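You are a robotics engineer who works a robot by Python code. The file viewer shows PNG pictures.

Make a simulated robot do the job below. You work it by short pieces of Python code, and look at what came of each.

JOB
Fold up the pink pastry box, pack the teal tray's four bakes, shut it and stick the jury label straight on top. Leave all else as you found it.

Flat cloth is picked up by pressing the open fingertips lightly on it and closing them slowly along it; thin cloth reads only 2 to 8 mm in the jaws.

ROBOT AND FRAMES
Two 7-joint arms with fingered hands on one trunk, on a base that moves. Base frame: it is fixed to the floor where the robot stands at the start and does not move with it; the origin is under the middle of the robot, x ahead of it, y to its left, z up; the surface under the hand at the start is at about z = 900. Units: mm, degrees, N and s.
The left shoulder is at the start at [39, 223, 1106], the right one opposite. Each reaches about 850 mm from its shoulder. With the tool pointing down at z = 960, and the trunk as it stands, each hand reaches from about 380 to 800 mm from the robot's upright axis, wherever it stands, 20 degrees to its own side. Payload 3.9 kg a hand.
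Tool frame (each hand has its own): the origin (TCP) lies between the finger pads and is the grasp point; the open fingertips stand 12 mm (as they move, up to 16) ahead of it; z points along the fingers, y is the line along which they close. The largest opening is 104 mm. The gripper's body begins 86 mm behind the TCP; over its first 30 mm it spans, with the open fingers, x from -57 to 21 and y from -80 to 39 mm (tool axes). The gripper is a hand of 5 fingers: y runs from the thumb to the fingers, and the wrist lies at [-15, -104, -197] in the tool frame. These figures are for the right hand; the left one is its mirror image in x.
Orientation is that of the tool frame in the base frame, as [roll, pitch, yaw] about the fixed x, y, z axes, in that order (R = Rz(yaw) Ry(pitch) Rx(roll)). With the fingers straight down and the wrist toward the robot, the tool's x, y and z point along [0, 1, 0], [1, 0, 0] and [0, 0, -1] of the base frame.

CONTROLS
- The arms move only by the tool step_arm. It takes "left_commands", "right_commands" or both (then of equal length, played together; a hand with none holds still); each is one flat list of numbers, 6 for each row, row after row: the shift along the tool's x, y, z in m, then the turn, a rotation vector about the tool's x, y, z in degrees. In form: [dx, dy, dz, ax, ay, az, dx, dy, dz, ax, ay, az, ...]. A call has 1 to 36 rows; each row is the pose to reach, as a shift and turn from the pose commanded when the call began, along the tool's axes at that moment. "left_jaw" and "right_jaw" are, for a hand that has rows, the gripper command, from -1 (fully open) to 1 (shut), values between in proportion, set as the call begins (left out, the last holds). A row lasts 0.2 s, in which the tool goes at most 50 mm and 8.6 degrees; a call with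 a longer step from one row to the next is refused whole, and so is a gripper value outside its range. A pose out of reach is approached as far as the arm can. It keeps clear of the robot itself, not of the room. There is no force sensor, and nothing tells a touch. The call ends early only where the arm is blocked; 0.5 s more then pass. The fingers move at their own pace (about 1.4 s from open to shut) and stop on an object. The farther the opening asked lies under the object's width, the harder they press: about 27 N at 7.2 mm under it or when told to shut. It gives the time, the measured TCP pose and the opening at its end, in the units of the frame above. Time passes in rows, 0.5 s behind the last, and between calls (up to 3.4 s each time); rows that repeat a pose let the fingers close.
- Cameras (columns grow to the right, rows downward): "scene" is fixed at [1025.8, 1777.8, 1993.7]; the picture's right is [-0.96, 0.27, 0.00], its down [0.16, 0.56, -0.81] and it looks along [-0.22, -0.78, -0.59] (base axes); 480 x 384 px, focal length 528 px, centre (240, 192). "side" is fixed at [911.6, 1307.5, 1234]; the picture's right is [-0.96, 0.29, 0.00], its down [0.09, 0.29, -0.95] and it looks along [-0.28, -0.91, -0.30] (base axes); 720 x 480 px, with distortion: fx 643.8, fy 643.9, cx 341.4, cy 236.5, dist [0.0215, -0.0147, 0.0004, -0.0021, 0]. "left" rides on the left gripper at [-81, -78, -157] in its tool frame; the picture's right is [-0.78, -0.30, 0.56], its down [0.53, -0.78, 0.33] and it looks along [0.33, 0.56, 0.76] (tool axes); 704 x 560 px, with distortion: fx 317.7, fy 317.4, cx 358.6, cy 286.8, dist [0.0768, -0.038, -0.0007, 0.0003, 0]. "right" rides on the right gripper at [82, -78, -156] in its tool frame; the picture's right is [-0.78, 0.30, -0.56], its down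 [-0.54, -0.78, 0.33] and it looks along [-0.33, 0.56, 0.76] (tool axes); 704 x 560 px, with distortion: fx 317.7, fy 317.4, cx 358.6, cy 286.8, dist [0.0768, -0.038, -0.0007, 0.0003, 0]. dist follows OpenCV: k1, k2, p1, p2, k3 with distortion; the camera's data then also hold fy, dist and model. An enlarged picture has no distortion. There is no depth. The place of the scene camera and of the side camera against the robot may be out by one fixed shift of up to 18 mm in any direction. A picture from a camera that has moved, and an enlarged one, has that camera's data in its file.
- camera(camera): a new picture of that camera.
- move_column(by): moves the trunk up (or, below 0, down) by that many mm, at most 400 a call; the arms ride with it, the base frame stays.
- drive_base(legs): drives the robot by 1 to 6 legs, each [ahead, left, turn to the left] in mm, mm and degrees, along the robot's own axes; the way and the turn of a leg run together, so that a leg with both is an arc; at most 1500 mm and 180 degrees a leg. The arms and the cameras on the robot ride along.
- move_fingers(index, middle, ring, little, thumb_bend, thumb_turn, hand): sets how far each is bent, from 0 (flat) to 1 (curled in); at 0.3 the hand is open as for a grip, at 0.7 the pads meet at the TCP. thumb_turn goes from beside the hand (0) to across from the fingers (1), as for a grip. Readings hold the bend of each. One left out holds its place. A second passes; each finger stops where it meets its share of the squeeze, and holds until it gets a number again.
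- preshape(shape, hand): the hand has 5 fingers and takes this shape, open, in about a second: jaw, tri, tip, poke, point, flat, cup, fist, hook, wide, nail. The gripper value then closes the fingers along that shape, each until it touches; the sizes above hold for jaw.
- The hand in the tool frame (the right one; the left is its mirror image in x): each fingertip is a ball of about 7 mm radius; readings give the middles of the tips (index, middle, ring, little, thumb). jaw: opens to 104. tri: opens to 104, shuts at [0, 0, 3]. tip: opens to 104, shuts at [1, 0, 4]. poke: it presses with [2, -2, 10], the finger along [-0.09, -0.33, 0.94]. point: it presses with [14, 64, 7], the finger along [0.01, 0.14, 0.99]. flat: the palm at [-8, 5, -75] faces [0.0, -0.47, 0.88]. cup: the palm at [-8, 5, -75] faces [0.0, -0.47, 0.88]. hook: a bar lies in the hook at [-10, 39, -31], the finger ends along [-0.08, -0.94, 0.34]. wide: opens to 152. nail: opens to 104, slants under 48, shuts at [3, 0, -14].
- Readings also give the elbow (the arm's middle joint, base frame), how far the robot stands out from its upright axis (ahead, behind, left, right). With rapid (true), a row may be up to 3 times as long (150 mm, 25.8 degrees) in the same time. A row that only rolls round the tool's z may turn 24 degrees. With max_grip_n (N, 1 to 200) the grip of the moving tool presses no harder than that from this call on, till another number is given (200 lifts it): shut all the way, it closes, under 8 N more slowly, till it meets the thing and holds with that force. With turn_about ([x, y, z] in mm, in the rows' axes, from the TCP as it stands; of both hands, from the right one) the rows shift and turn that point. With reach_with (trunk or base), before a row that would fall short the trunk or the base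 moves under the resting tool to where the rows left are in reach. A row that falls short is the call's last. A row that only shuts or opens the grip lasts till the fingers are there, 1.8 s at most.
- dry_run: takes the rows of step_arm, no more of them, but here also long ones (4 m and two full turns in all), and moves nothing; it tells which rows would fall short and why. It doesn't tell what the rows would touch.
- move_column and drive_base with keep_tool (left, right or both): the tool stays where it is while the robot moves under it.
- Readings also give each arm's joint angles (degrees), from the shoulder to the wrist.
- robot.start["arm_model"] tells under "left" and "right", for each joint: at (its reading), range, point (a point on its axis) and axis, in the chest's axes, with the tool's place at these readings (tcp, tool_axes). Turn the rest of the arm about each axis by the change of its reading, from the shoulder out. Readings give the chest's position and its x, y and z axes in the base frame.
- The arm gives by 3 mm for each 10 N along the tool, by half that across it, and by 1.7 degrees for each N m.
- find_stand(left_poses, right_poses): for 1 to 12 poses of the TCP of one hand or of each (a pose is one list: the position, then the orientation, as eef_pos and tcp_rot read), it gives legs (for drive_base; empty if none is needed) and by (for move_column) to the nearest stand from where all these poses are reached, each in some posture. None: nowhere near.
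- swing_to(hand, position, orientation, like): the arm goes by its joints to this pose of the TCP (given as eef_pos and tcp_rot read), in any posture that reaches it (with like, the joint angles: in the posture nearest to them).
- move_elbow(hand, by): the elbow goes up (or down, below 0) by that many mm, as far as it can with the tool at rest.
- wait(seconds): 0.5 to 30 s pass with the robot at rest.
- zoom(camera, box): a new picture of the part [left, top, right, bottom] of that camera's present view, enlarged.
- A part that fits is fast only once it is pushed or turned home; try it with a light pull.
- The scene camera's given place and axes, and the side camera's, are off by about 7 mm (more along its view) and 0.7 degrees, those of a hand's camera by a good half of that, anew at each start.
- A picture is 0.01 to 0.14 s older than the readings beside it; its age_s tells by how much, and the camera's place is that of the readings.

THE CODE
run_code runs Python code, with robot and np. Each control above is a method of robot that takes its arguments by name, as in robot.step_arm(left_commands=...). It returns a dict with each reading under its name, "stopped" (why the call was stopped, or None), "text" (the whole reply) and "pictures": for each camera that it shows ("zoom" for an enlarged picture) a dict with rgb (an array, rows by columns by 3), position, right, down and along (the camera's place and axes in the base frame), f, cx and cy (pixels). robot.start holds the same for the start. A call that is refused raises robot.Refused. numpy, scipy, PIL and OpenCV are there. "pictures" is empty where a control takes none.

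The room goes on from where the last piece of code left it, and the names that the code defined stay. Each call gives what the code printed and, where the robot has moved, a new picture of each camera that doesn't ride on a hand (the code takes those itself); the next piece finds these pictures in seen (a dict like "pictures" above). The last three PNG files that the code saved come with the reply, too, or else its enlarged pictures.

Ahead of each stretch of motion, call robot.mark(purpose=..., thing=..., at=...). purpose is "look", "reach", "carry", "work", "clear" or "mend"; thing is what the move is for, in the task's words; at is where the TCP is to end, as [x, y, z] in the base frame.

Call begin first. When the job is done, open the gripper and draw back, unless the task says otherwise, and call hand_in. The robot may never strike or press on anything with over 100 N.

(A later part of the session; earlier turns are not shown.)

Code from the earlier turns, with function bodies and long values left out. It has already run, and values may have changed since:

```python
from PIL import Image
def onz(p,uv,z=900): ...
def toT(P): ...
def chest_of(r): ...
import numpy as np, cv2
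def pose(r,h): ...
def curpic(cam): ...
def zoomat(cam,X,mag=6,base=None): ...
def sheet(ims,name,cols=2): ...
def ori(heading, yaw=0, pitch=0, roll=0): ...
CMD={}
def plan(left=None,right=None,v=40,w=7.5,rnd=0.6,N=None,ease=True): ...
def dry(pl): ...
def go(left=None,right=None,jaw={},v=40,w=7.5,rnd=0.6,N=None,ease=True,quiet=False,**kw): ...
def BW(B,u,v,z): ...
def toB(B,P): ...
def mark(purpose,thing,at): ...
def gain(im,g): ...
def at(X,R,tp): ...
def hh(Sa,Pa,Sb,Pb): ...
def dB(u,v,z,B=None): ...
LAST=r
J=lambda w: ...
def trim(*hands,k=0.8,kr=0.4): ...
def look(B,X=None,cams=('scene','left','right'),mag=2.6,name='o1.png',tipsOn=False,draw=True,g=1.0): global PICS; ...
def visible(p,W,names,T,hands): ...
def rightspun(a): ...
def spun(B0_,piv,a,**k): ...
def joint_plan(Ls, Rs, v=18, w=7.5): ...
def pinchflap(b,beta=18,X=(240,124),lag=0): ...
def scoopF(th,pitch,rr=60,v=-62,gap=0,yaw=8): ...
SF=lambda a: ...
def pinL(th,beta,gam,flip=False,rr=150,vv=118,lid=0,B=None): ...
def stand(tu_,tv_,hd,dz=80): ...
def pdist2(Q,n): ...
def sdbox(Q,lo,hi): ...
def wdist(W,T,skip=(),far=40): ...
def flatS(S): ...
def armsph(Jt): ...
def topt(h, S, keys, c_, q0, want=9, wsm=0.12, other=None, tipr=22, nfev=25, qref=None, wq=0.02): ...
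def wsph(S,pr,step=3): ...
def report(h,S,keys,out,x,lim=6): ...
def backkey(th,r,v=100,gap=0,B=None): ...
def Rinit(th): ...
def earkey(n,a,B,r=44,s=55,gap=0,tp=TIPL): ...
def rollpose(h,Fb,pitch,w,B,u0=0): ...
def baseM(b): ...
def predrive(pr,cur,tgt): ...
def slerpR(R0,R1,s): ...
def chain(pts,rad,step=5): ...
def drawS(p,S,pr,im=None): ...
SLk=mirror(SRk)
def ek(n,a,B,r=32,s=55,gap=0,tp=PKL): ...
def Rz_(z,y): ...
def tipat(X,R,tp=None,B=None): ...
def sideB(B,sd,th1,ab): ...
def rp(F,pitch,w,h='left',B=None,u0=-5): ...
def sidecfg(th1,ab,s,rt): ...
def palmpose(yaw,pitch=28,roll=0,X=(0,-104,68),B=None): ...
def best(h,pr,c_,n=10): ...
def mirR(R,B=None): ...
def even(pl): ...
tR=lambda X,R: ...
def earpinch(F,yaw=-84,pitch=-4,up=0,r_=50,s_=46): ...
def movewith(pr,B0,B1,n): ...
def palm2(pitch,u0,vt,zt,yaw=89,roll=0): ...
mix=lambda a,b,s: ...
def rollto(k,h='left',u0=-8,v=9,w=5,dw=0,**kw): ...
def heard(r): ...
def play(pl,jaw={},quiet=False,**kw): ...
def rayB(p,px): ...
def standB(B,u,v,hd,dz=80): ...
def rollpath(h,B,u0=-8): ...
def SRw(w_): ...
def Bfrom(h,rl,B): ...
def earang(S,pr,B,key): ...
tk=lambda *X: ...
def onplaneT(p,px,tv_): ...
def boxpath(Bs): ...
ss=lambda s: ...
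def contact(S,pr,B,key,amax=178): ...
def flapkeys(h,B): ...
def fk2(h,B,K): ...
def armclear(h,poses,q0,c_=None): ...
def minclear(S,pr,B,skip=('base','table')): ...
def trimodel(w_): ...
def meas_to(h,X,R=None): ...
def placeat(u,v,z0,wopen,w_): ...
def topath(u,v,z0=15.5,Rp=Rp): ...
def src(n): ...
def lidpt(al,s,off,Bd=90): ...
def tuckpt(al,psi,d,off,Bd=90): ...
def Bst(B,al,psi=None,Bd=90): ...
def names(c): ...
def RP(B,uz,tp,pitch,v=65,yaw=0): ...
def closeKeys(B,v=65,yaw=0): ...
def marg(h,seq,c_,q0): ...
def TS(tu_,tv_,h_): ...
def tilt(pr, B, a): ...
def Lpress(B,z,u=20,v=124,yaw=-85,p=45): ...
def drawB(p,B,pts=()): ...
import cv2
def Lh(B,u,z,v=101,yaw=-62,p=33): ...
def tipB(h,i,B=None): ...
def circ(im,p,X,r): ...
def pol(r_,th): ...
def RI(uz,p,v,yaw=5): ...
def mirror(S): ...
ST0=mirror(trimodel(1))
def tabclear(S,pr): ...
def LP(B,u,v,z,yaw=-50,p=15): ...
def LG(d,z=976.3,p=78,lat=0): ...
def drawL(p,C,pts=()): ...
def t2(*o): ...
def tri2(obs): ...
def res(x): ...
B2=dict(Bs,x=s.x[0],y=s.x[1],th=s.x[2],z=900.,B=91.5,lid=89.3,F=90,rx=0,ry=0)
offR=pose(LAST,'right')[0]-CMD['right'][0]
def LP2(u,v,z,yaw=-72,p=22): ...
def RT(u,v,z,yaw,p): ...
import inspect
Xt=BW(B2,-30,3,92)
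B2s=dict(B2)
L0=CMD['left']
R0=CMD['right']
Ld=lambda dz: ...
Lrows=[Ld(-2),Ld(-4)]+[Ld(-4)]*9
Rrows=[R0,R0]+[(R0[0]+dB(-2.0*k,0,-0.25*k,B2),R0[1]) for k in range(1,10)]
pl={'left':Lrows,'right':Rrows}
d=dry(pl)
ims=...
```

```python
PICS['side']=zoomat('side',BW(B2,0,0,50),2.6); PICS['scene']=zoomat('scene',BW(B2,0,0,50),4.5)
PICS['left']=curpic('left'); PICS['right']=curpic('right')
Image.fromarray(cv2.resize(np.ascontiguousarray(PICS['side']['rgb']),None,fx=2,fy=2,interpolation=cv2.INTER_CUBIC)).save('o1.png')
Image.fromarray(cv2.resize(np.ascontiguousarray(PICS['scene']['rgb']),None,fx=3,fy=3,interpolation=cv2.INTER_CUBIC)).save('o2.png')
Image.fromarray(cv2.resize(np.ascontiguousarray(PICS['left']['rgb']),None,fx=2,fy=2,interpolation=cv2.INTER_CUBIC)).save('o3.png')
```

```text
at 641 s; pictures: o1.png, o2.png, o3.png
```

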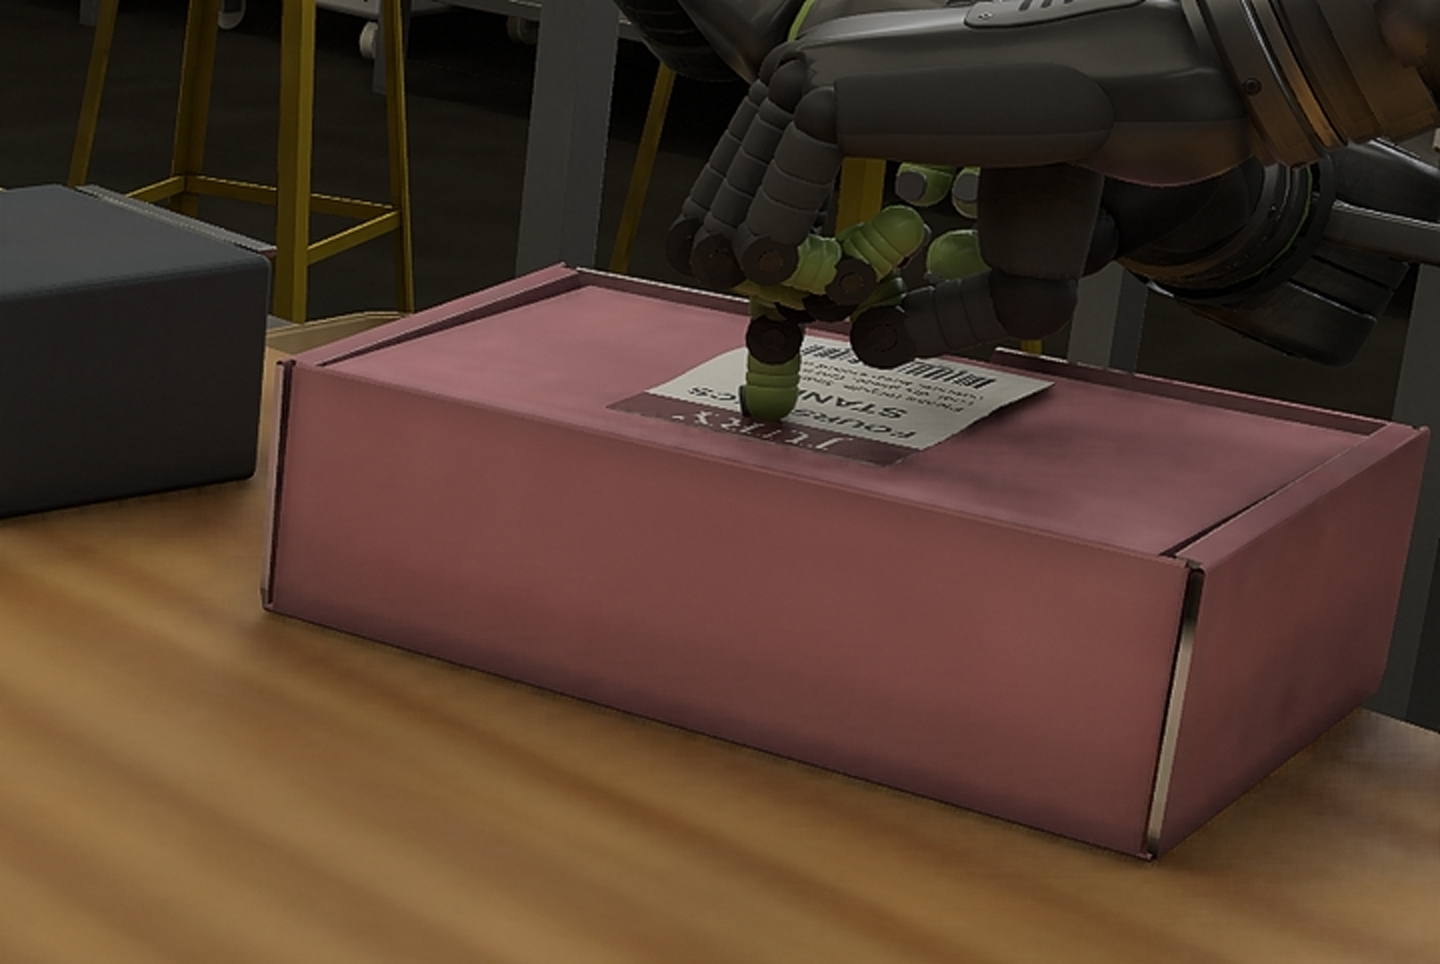

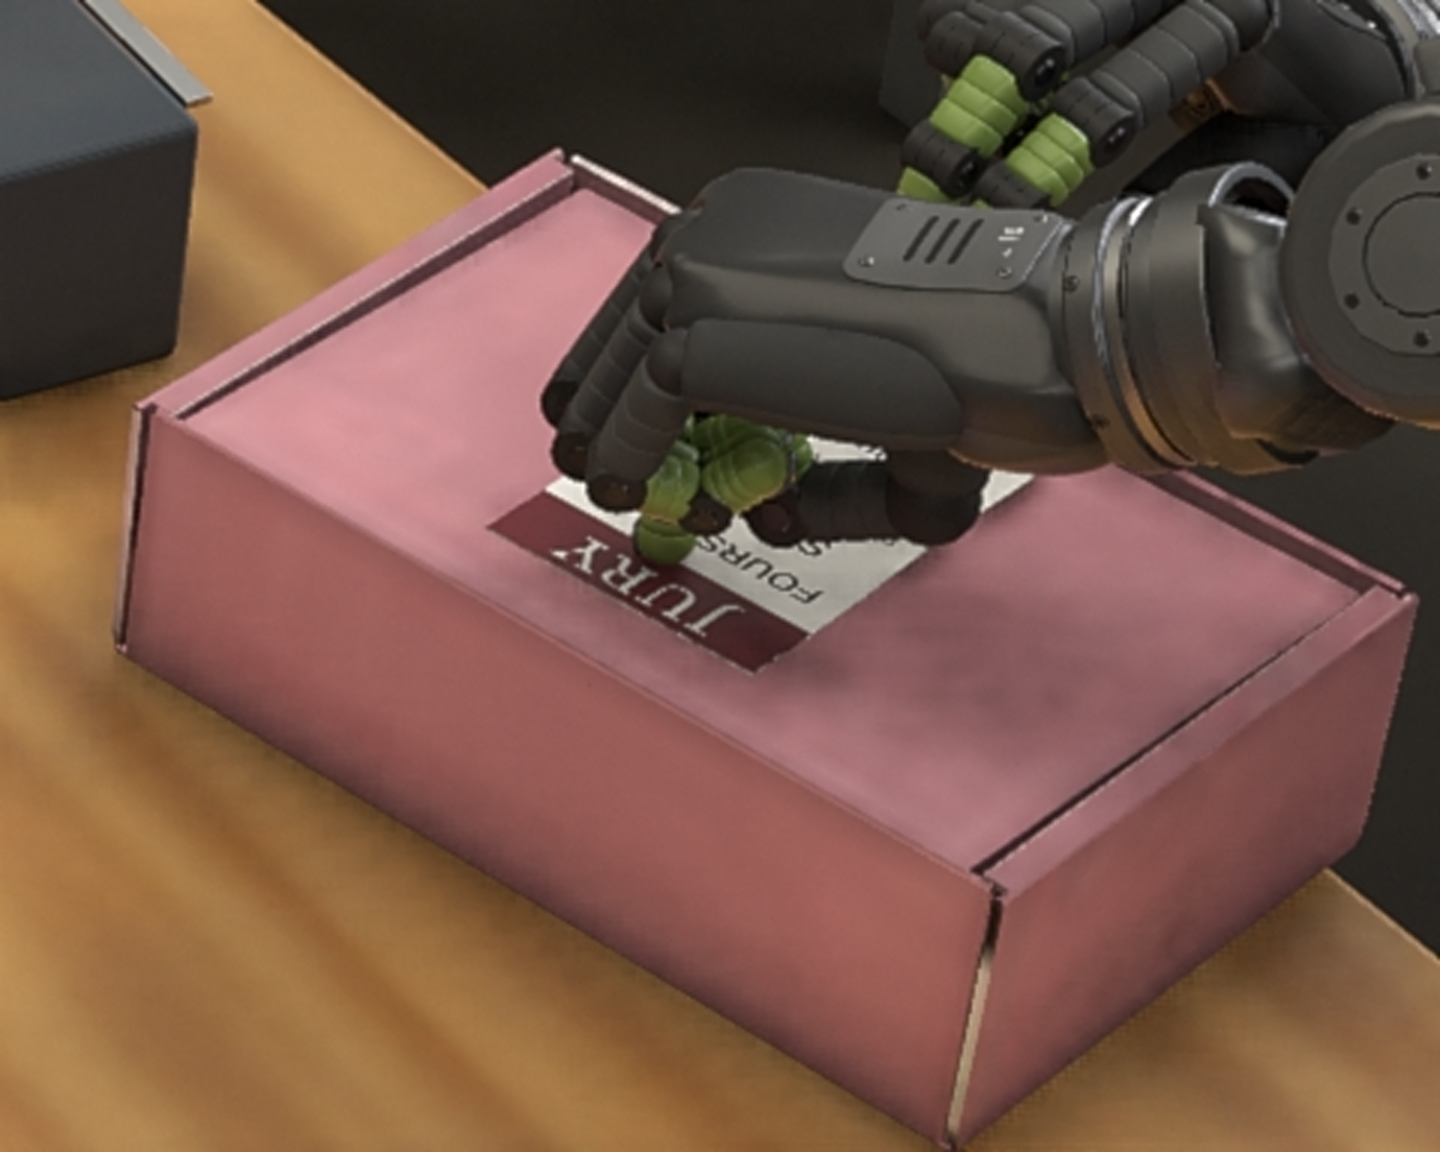

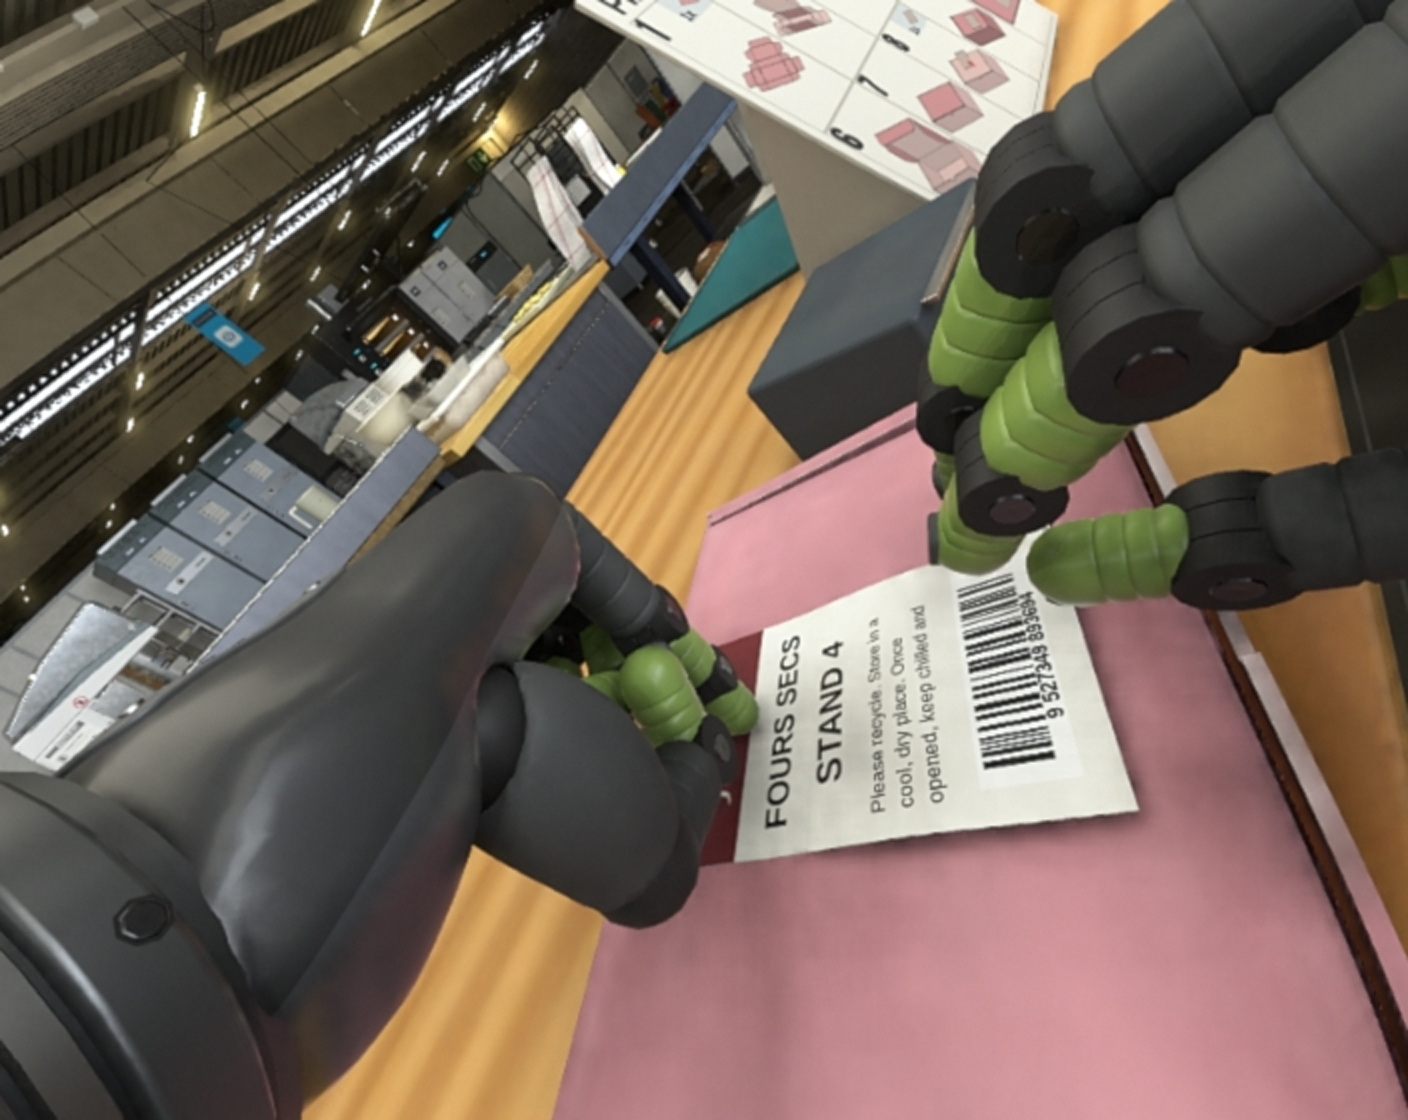

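```python
S_,C_,L_=PICS['side'],PICS['scene'],PICS['left']
def t2(a,b,c=None):
    ob=[]
    if a is not None: ob.append((S_,(np.array(a)+.5)/2-.5))
    if b is not None: ob.append((C_,(np.array(b)+.5)/3-.5))
    if c is not None: ob.append((L_,(np.array(c)+.5)/2-.5))
    r=tri2(ob); return r
for n,a,b,c in [('BRt',(278,362),(134,405),None),('BLt',(1203,570),(1003,897),None),('FLt',(1428,428),(1418,597),None),('FRt',(562,263),(560,148),None),
              ('labFR',(606,406),(486,525),None),('labFL',(890,466),(755,673),None),('labNL',(1056,383),None,(1138,810)),('bandL',(920,450),(812,636),(735,860)),('bandR',(643,390),(544,490),(762,630))]:
    r=t2(a,b,c); X=r[0] if isinstance(r,tuple) else r
    print(n,toB(B2,X).round(1), r[1] if isinstance(r,tuple) else '')
for n,b in [('BRt',(134,405)),('BLt',(1003,897)),('FLt',(1418,597)),('FRt',(560,148))]:
    print(n,toB(B2,onz(C_,(np.array(b)+.5)/3-.5,976)).round(1))
for n,b in [('labFR',(486,525)),('labFL',(755,673))]:
    print(n,toB(B2,onz(C_,(np.array(b)+.5)/3-.5,975)).round(1))
```

```text
BRt [  77.6 -121.1   75.5] [0.4, 0.4]
BLt [ 73.1 127.1  75.4] [0.7, 0.7]
FLt [-86.1 126.4  76.2] [0.2, 0.2]
FRt [ -84.5 -122.7   75.9] [0.0, 0.0]
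labFR [ 52.7 -34.1  76.1] [0.3, 0.3]
labFL [51.3 43.  76.7] [0.6, 0.6]
labNL [-60.6  40.1  75.5] [0.0, 0.0]
bandL [29.7 42.  75.8] [0.1, 0.1, 0.1]
bandR [ 32.7 -33.4  76.5] [0.3, 0.4, 0.6]
BRt [  78.2 -121.    76. ]
BLt [ 73.6 126.7  76. ]
FLt [-86.4 126.   76. ]
FRt [ -84.3 -122.6   76. ]
labFR [ 51.4 -35.3  75. ]
labFL [49.4 41.1 75. ]
at 641 s; pictures: none, as the robot has not moved
```

```python
B3=dict(B2); c=BW(B2,-4.5,2.4,0); B3.update(x=c[0],y=c[1],th=B2['th']+0.8); h3=B3['th']
print(toT(c),h3)
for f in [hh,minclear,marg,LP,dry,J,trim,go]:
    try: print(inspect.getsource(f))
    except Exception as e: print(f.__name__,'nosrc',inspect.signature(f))
print(type(SLk),type(ST0), np.shape(SLk) if not isinstance(SLk,dict) else SLk.keys())
print(LAST['right_fingertips'],LAST['right_bend'], tipB('left',0,B3), tipB('right',0,B3),tipB('right',1,B3),tipB('right',4,B3))
print(toB(B3,PICS['left']['position']),toB(B3,PICS['right']['position']))
```

```text
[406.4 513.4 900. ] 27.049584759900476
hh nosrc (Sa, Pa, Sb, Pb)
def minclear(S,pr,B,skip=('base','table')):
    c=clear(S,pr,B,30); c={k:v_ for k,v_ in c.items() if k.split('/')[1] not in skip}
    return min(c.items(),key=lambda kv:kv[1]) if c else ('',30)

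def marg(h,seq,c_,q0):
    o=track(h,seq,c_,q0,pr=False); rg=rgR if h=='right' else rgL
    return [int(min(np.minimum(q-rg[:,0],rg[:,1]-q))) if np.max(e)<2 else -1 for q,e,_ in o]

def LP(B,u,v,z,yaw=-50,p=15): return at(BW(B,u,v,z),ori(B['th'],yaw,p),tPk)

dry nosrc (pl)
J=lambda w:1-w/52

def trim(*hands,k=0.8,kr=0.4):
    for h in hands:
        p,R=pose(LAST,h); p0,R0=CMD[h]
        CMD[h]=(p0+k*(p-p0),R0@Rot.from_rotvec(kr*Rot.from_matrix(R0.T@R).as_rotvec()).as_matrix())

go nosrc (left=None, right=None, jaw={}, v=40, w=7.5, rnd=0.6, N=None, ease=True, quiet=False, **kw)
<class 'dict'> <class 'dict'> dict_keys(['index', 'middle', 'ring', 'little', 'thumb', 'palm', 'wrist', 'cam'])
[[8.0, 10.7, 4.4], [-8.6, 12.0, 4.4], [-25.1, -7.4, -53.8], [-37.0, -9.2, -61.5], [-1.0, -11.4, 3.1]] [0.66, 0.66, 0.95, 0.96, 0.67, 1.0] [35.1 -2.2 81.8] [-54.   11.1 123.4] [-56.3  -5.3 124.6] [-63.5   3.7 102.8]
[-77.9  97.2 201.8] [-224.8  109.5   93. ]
at 641 s; pictures: none, as the robot has not moved
```

```python
tIr=np.array([-0.3,11.4,4.4])  # between right index and middle tips
def RF(u,v,z,yaw,p,B=None):
    B=B or B3; q=at(BW(B,u,v,z),ori(B['th'],yaw,p),tIr); return (q[0]-offR,q[1])
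def lowest(S,pr):
    out={}
    for k,a in S.items():
        a=np.asarray(a); P=pr[0]+a[:,:3]@pr[1].T; r=a[:,3]
        T=np.array([toT(x) for x in P]); dz=P[:,2]-r-900; de=310-(T[:,0]+r)
        out[k]=round(float(np.min(np.maximum(dz,de))))
    return out
print({k:np.shape(v) for k,v in ST0.items()})
c_=chest_of(LAST); q0=np.array(LAST['right_joint angles'])
for yaw,p in ((-9,72),(0,65),(0,60),(0,50),(10,60),(5,55)):
    seq=[RF(-75,8,122,-9,72),RF(-104,12,105,(yaw-9)/2,(p+72)/2),RF(-104,20,65,yaw,p),RF(-90,20,50,yaw,p),RF(-50,20,50,yaw,p),RF(-15,20,50,yaw,p)]
    print(yaw,p,marg('right',seq,c_,q0),[min(lowest(ST0,s).items(),key=lambda kv:kv[1]) for s in seq[3:]],[ (m[0],round(m[1])) for m in [minclear(ST0,s,B3) for s in seq[:4]]])
    print('   hh',[hh(SLk,LP(B3,u,0,80,-72,22),ST0,seq[3]) for u in (35,-50)],hh(SLk,LP(B3,35,0,80,-72,22),ST0,seq[1]))
qL=np.array(LAST['left_joint angles'])
print(marg('left',[LP(B3,u,0,80,-72.8,22) for u in (35,10,-20,-50)],c_,qL))
```

```text
{'index': (20, 4), 'middle': (20, 4), 'ring': (20, 4), 'little': (17, 4), 'thumb': (21, 4), 'palm': (39, 4), 'wrist': (5, 4), 'cam': (6, 4)}
-9 72 [8, 8, 15, 19, 24, 28] [('thumb', 25), ('thumb', 25), ('thumb', 24)] [('thumb/F', 22), ('thumb/F', 26), ('index/F', 16), ('index/F', 2)]
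   hh [(106.7, 'thumb', 'index'), (38.6, 'thumb', 'middle')] (93.3, 'cam', 'index')
0 65 [8, 5, 10, 14, 18, 23] [('thumb', 26), ('thumb', 26), ('thumb', 26)] [('thumb/F', 22), ('thumb/F', 27), ('index/F', 18), ('index/F', 4)]
   hh [(107.9, 'thumb', 'index'), (35.4, 'thumb', 'middle')] (93.9, 'cam', 'index')
0 60 [8, 3, 6, 10, 15, 20] [('thumb', 27), ('thumb', 27), ('thumb', 27)] [('thumb/F', 22), ('thumb/F', 28), ('index/F', 18), ('index/F', 4)]
   hh [(107.7, 'cam', 'index'), (33.1, 'thumb', 'middle')] (92.1, 'cam', 'index')
0 50 [8, 4, 4, 4, 9, 15] [('thumb', 29), ('thumb', 29), ('thumb', 29)] [('thumb/F', 22), ('thumb/F', 30), ('index/F', 18), ('index/F', 4)]
   hh [(96.0, 'cam', 'index'), (27.3, 'thumb', 'middle')] (88.1, 'cam', 'index')
10 60 [8, 4, 8, 12, 17, 22] [('thumb', 27), ('thumb', 27), ('thumb', 27)] [('thumb/F', 22), ('thumb/F', 28), ('middle/F', 19), ('middle/F', 5)]
   hh [(106.6, 'thumb', 'middle'), (32.4, 'thumb', 'middle')] (95.4, 'cam', 'index')
5 55 [8, 5, 4, 8, 13, 18] [('thumb', 28), ('thumb', 28), ('thumb', 28)] [('thumb/F', 22), ('thumb/F', 29), ('index/F', 19), ('index/F', 5)]
   hh [(105.0, 'cam', 'index'), (30.0, 'thumb', 'middle')] (91.9, 'cam', 'index')
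[41, 42, 42, 37]
at 641 s; pictures: none, as the robot has not moved
```

```python
L0=CMD['left']
Lend=(L0[0]+np.array([0,0,3.0]),L0[1])
pl=plan(left=[Lend],right=[RF(-100,8,118,-7,72),RF(-104,16,68,-3,72),RF(-98,18,52,0,72),RF(-91,18,50,0,72)],v=22,rnd=0.6)
d=dry(pl); print(d['text'][:60], len(pl['right']) if isinstance(pl,dict) else '')
if 'every row' in d['text']:
    mark('reach','steady the pink box by its front wall',RF(-91,18,50,0,72)[0])
    play(pl)
    print([tipB('right',i,B3) for i in (0,1,4)], tipB('left',0,B3), LAST['left_fingertips'][0])
    Xt=BW(B3,-20,0,76)
    ims=[]
    for cam,m in (('side',4),('scene',5),('left',1.4),('right',1.5)):
        p=zoomat(cam,Xt if cam!='right' else BW(B3,-85,18,50),m); PICS[cam]=p
        im=np.ascontiguousarray(p['rgb'])
        if cam=='scene': im=cv2.resize(im,None,fx=1.46,fy=1.46,interpolation=cv2.INTER_CUBIC)
        ims.append(im)
    sheet(ims,'o1.png',2)
```

```text
DRY every row is in reach
left fingertips at the last pose, as now bent (base frame): [[312.0, 607.0, 976.0], [308.0, 630.0, 1021.0], [315.0, 645.0, 1028.0], [321.0, 656.0, 1034.0], [298.0, 618.0, 1016.0]]
right fingertips at the last pose, as now bent (base frame): [[186.0, 574.0, 950.0], [194.0, 559.0, 951.0], [146.0, 517.0, 951.0], [145.0, 503.0, 951.0], [183.0, 563.0, 928.0]]
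every row is in reach
left fingertips at the last pose, as n 8
t 643.7 stopped: None | base [-223.6, 624.2, 11.4] chest [-247.1, 621.1, 1189.0]
left T [443.  521.9 984. ] rot [158.1, -0.4, 43.8] w 0.0 poke q [91, 18, -100, 90, 58, -25, 36] elbT [ 267.  957. 1185.]
right T [304.7 506.  939.8] rot [108.1, -0.2, 117.5] w 6.9 tri q [37, 57, -97, 125, -85, -76, 119] elbT [  37.  169. 1028.]
>> left joints allow a turn about the tool's z of: [0.0, -160.0]
>> right joints allow a turn about the tool's z of: [180.0, -90.0]
left rows 8 meas-cmd T [-3.1  0.3 -0.2] ang 0.61
right rows 8 meas-cmd T [-0.7 -2.5 -1.6] ang 0.5
[array([-93. ,  25.6,  48.6]), array([-92.4,   9. ,  49.8]), array([-101. ,   16.6,   28. ])] [33.6  0.2 81. ] [-3.6, -2.8, 2.1]
at 644 s; pictures: scene, side, o1.png
```

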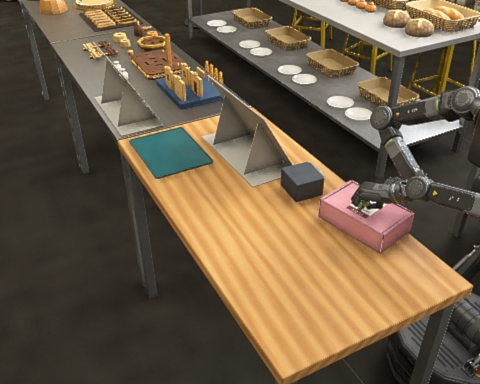

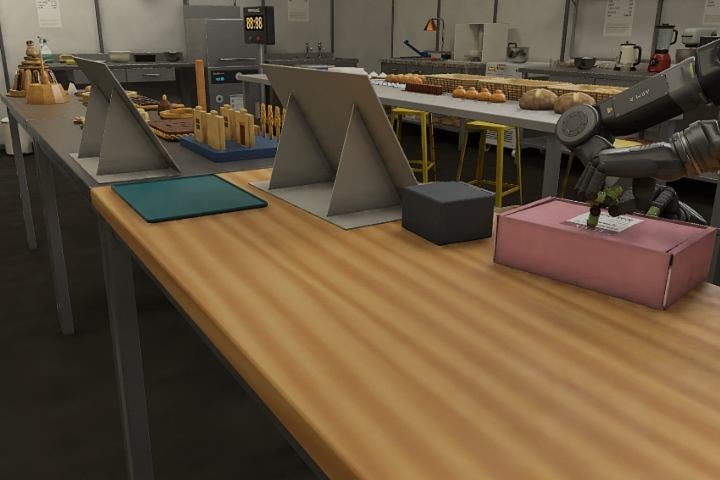

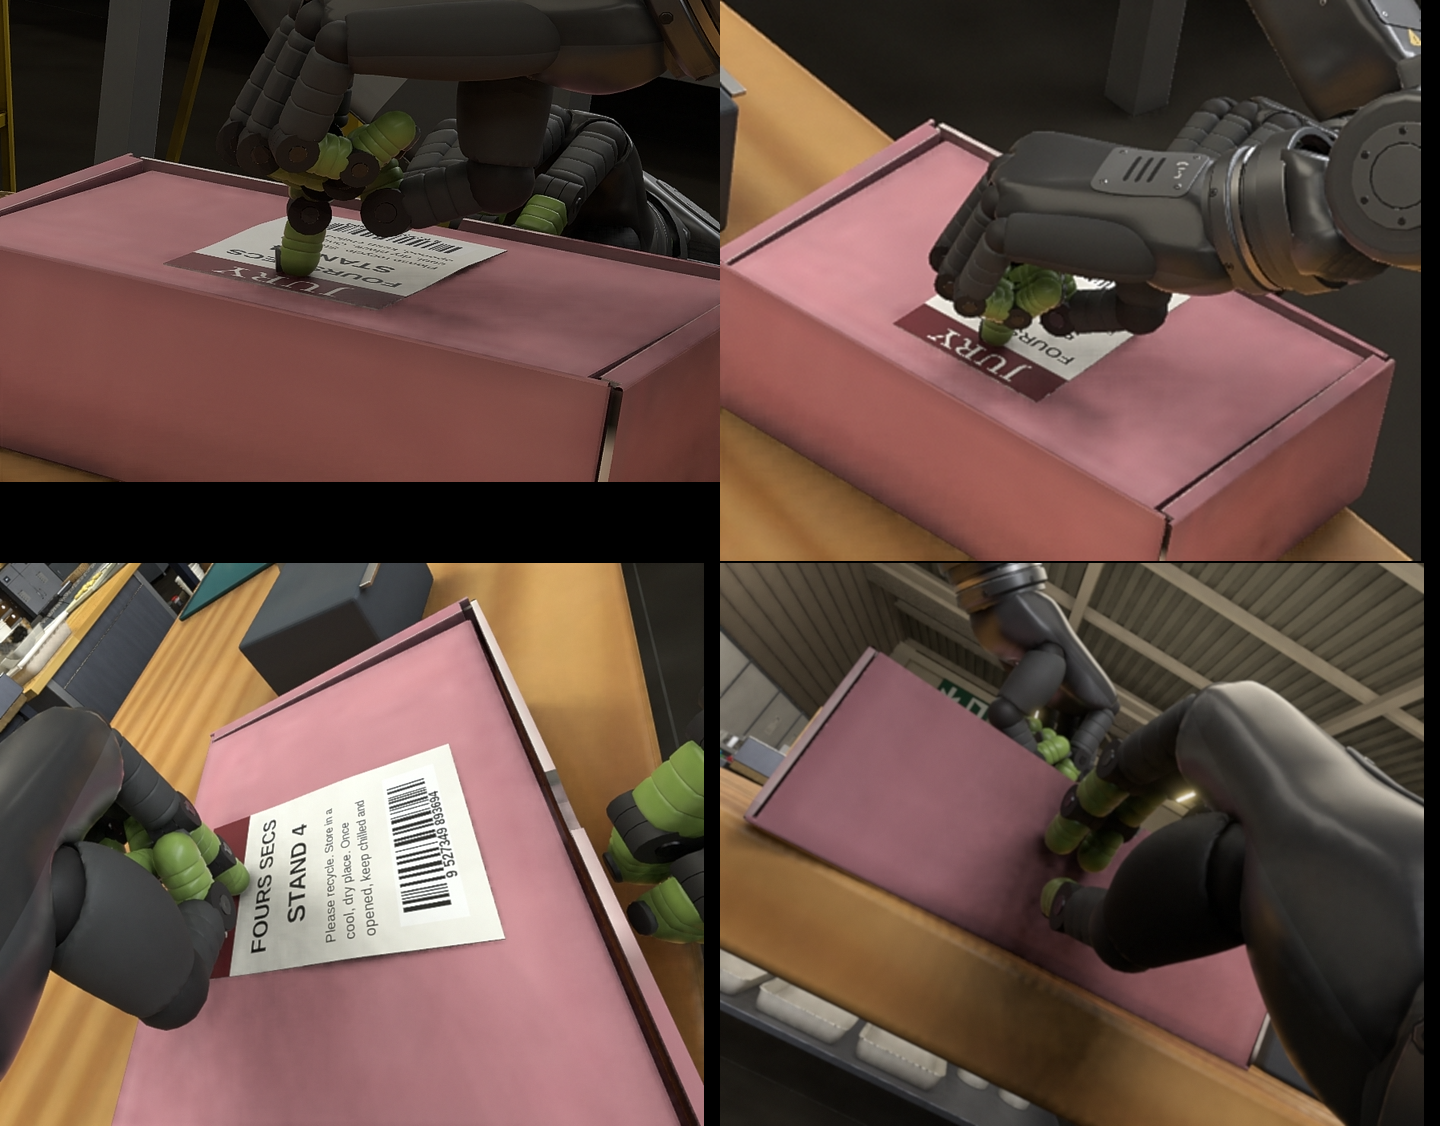

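```python
L0=CMD['left']; R0=CMD['right']
def Ls(s): return (L0[0]+dB(-s,0,-0.044*s,B3),L0[1])
Rr=(R0[0]+dB(3,0,0,B3),R0[1])
pl={'left':[Ls(s) for s in (0,3,8,14,21,28,35,42,47)],'right':[Rr]*9}
d=dry(pl); print(d['text'][:30])
def views(X,name='o1.png',ms=(4,5,1.4,1.5),XR=None):
    ims=[]
    for cam,m in zip(('side','scene','left','right'),ms):
        p=zoomat(cam,X if (cam!='right' or XR is None) else XR,m); PICS[cam]=p
        im=np.ascontiguousarray(p['rgb'])
        if cam=='scene': im=cv2.resize(im,None,fx=1.46,fy=1.46,interpolation=cv2.INTER_CUBIC)
        ims.append(im)
    sheet(ims,name,2)
if 'every row' in d['text']:
    mark('work','smooth the jury label down on the lid',Ls(84)[0])
    play(pl)
    print([tipB('right',i,B3) for i in (0,1,4)], tipB('left',0,B3), LAST['left_fingertips'][0])
    views(Xt,XR=BW(B3,-85,18,50))
```

```text
DRY every row is in reach
left fingertips at the last pose, as now bent (base frame): [[270.0, 587.0, 974.0], [266.0, 608.0, 1019.0], [273.0, 624.0, 1026.0], [279.0, 635.0, 1031.0], [257.0, 596.0, 1014.0]]
right fingertips at the last pose, as now bent (base frame): [[189.0, 576.0, 950.0], [197.0, 561.0, 951.0], [149.0, 518.0, 951.0], [148.0, 504.0, 951.0], [186.0, 564.0, 928.0]]
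every row is in reach
left fin
t 646.9 stopped: None | base [-223.6, 624.2, 11.4] chest [-245.0, 620.4, 1188.0]
left T [397.9 509.  982.8] rot [158.1, -0.4, 43.9] w 0.0 poke q [88, 19, -96, 99, 46, -33, 47] elbT [ 266.  960. 1165.]
right T [306.4 508.1 939.2] rot [108.1, -0.3, 117.6] w 7.8 tri q [38, 57, -97, 125, -85, -75, 119] elbT [  38.  171. 1028.]
>> left joints allow a turn about the tool's z of: [10.0, -160.0]
>> right joints allow a turn about the tool's z of: [180.0, -90.0]
left rows 9 meas-cmd T [-2.6 -1.1  0.7] ang 0.54
right rows 9 meas-cmd T [-2.  -1.2 -2.2] ang 0.64
[array([-90.3,  28.5,  49. ]), array([-90.4,  10.6,  49.2]), array([-98.9,  18.3,  27.4])] [-11.   -2.5  79.6] [-1.8, -1.3, 2.9]
at 647 s; pictures: scene, side, o1.png
```

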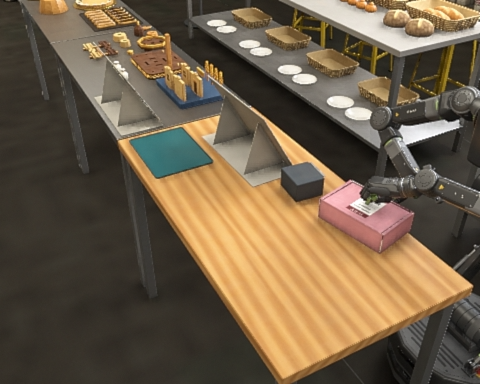

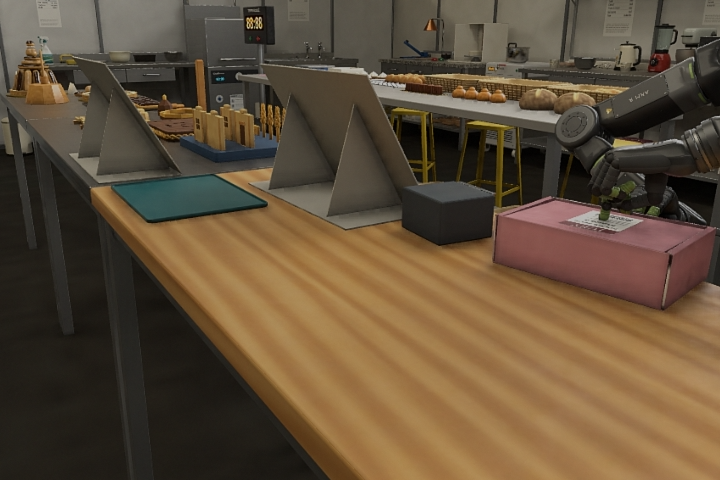

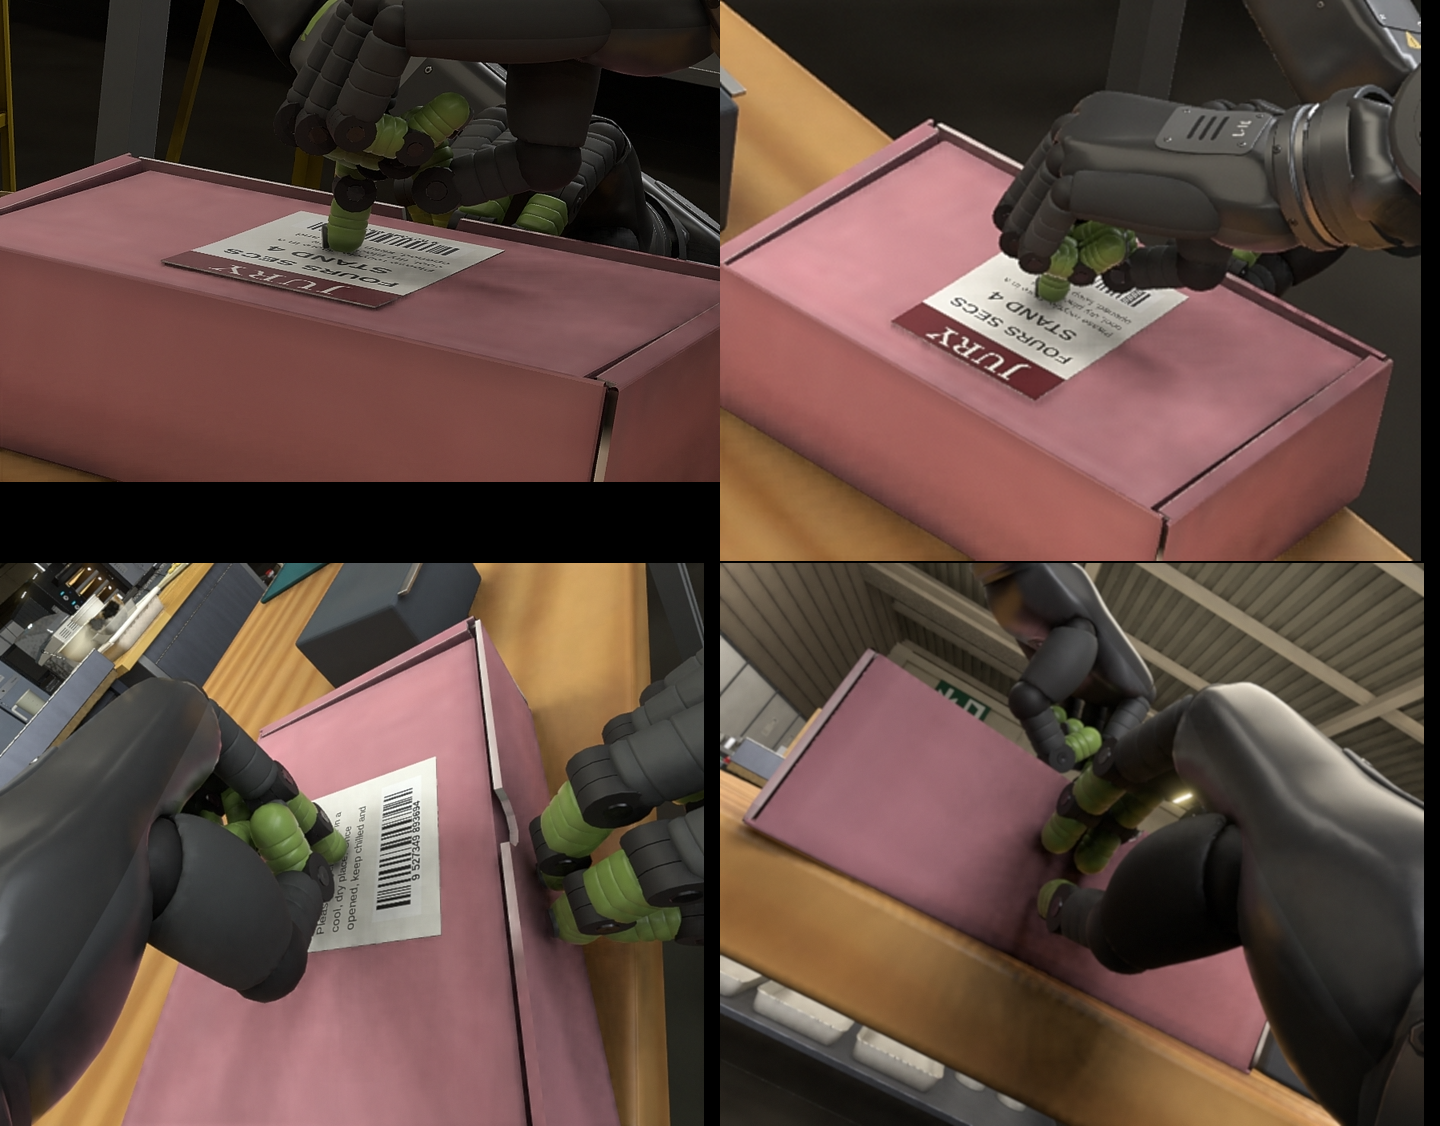

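```python
pl={'left':[Ls(s) for s in (51,57,64,71,77,81,83)]}
d=dry(pl); print(d['text'][:30])
if 'every row' in d['text']:
    play(pl)
    print([tipB('right',i,B3) for i in (0,1,4)], tipB('left',0,B3), LAST['left_fingertips'][0])
    views(BW(B3,0,0,76),ms=(6,6,2,1.5),XR=BW(B3,-85,18,50))
    p=zoomat('side',BW(B3,25,0,75),6); Image.fromarray(cv2.resize(np.ascontiguousarray(gain(p['rgb'],1.5)),None,fx=2,fy=2,interpolation=cv2.INTER_CUBIC)).save('o2.png')
```

```text
DRY every row is in reach
left fingertips at the last pose, as now bent (base frame): [[241.0, 569.0, 972.0], [234.0, 592.0, 1017.0], [241.0, 607.0, 1024.0], [247.0, 619.0, 1030.0], [224.0, 580.0, 1012.0]]
every row is in reach
left fin
t 648.7 stopped: None | base [-223.6, 624.2, 11.4] chest [-245.1, 620.8, 1187.6]
left T [365.8 501.5 981.6] rot [158.1, -0.5, 44.0] w 0.0 poke q [85, 18, -94, 105, 39, -39, 52] elbT [ 266.  955. 1150.]
right T [306.3 508.5 939.2] rot [108.1, -0.2, 117.6] w 7.8 tri q [38, 57, -97, 125, -85, -75, 119] elbT [  38.  172. 1025.]
>> left joints allow a turn about the tool's z of: [20.0, -150.0]
left rows 7 meas-cmd T [0.2 0.  1.1] ang 0.57
[array([-90.2,  29. ,  49. ]), array([-90.3,  11. ,  49.2]), array([-98.8,  18.6,  27.4])] [-45.1  -1.7  78.8] [-2.7, -1.8, 2.3]
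at 649 s; pictures: scene, side, o1.png, o2.png
```

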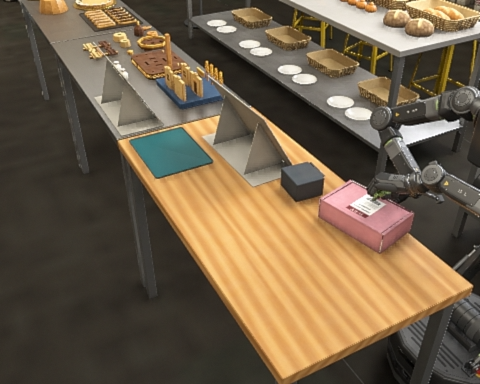

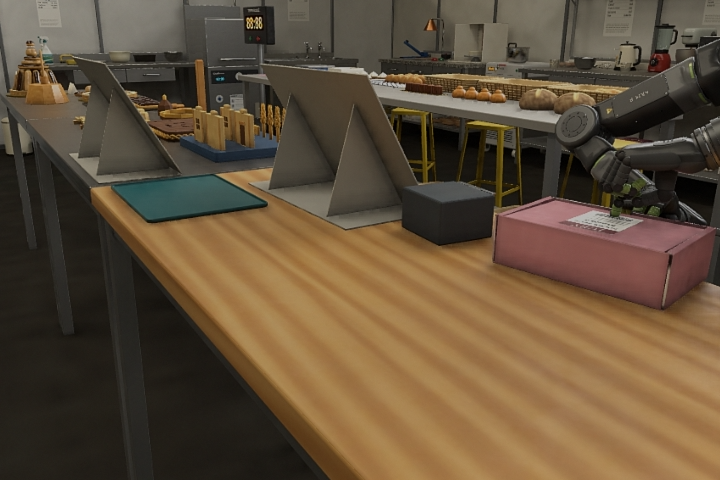

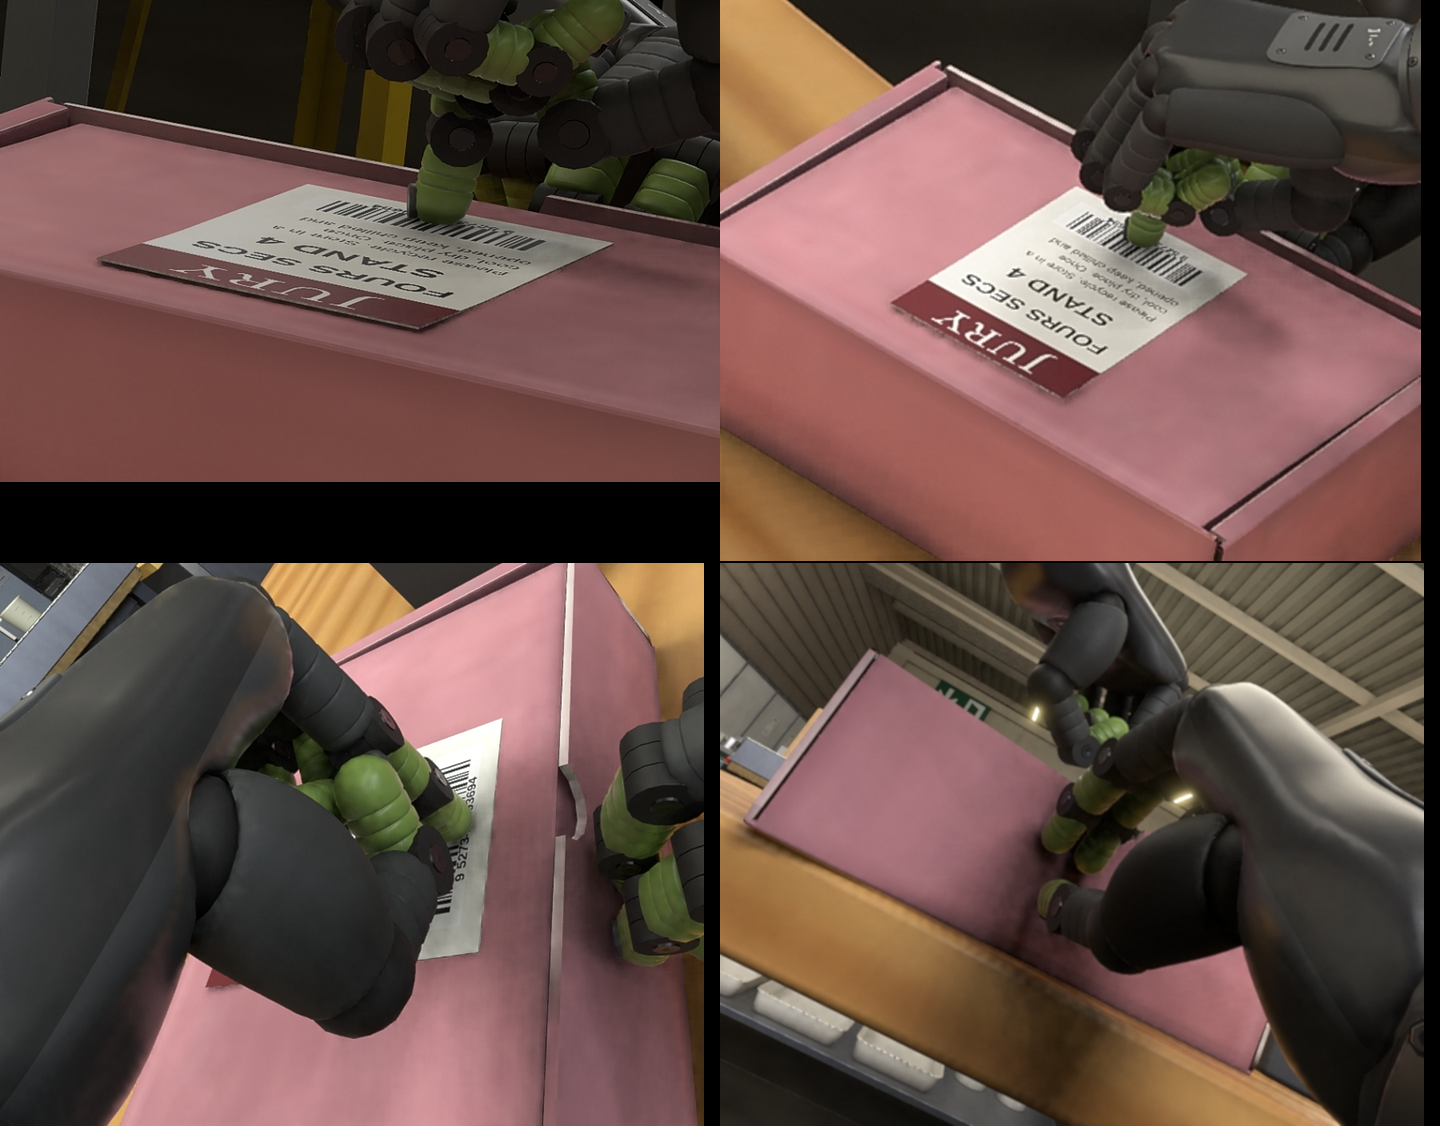

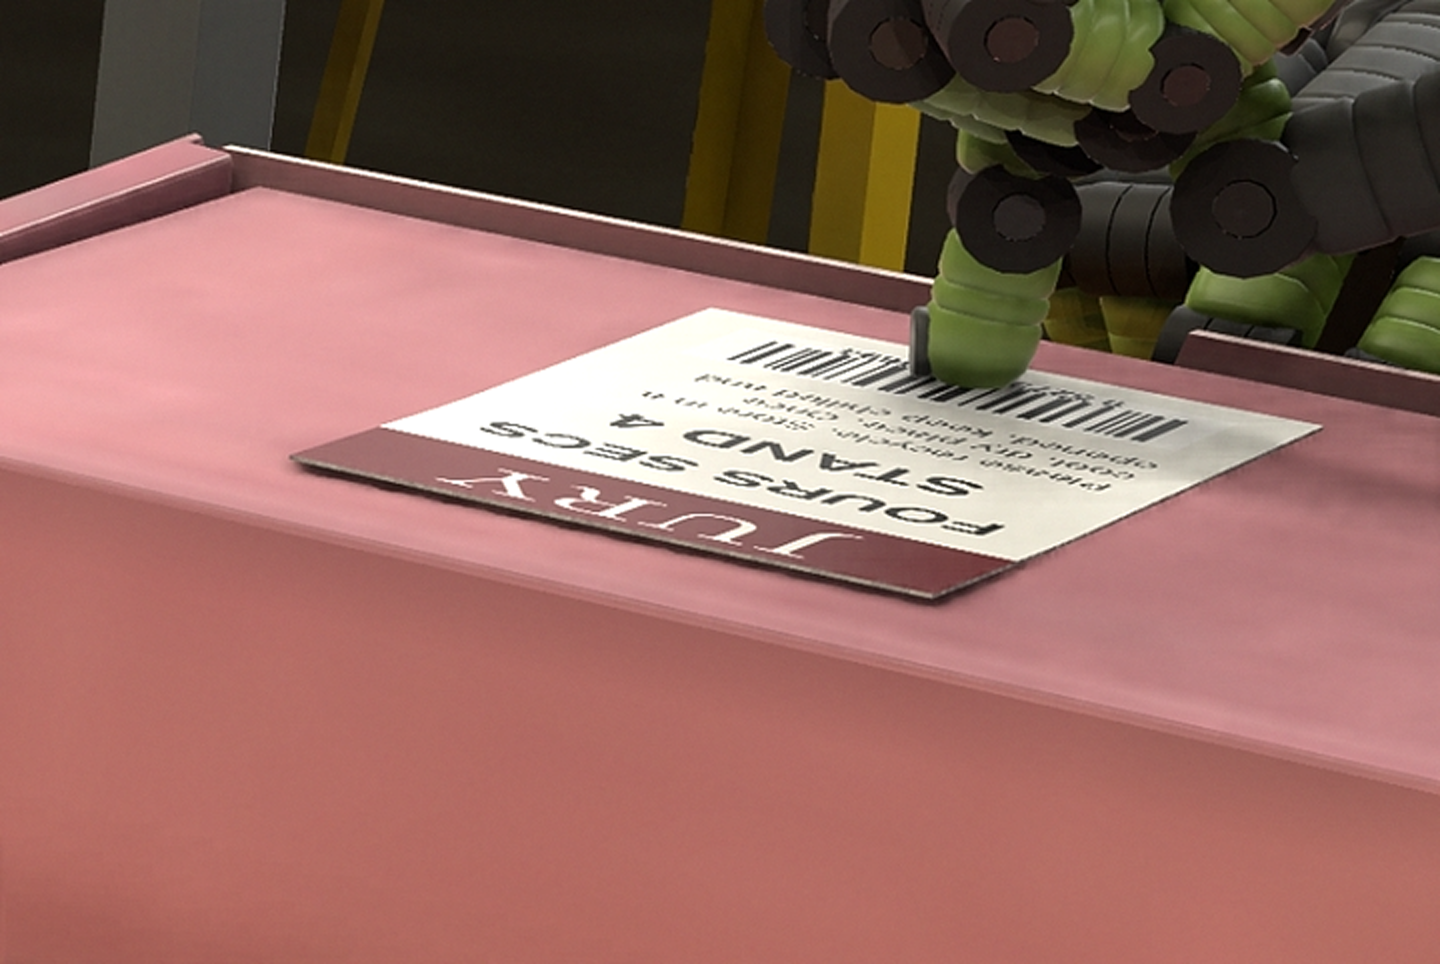

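```python
def Lu(s,dz,dv=0): q=Ls(s); return (q[0]+dB(0,dv,dz,B3),q[1])
rows=[Lu(82,9),Lu(70,18),Lu(42,22),Lu(12,21),Lu(-8,16),Lu(-13,9),Lu(-13,3),Lu(-13,-1),Lu(-13,-2),Lu(-13,-2),Lu(-13,-2),Lu(-13,4),Lu(-13,12),Lu(-13,24),Lu(-13,34,4)]
pl={'left':rows}
d=dry(pl); print(d['text'][:30])
if 'every row' in d['text']:
    mark('work',"press the jury label's far end down",Lu(-13,-2)[0])
    play(pl)
    print(tipB('left',0,B3), LAST['left_fingertips'][0])
    views(BW(B3,0,0,76),ms=(6,6,1.6,1.5),XR=BW(B3,-85,18,50))
    p=zoomat('side',BW(B3,25,0,75),6); Image.fromarray(cv2.resize(np.ascontiguousarray(gain(p['rgb'],1.5)),None,fx=2,fy=2,interpolation=cv2.INTER_CUBIC)).save('o2.png')
```

```text
DRY every row is in reach
left fingertips at the last pose, as now bent (base frame): [[323.0, 616.0, 1011.0], [317.0, 639.0, 1056.0], [325.0, 654.0, 1062.0], [331.0, 666.0, 1068.0], [308.0, 627.0, 1050.0]]
every row is in reach
left fin
t 652.3 stopped: None | base [-223.6, 624.2, 11.4] chest [-245.6, 622.3, 1189.6]
left T [ 455.9  527.3 1014.6] rot [158.5, -0.3, 43.9] w 0.0 poke q [96, 18, -101, 89, 69, -25, 30] elbT [ 269.  958. 1209.]
right T [307.6 507.6 939.3] rot [108.2, -0.2, 117.4] w 7.8 tri q [38, 57, -97, 124, -85, -75, 119] elbT [  36.  170. 1028.]
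>> left joints allow a turn about the tool's z of: [0.0, -160.0]
left rows 15 meas-cmd T [-1.8 -1.4 -4.1] ang 0.68
[ 50.1  -1.3 112.7] [-2.0, 1.4, 2.6]
at 652 s; pictures: scene, side, o1.png, o2.png
```

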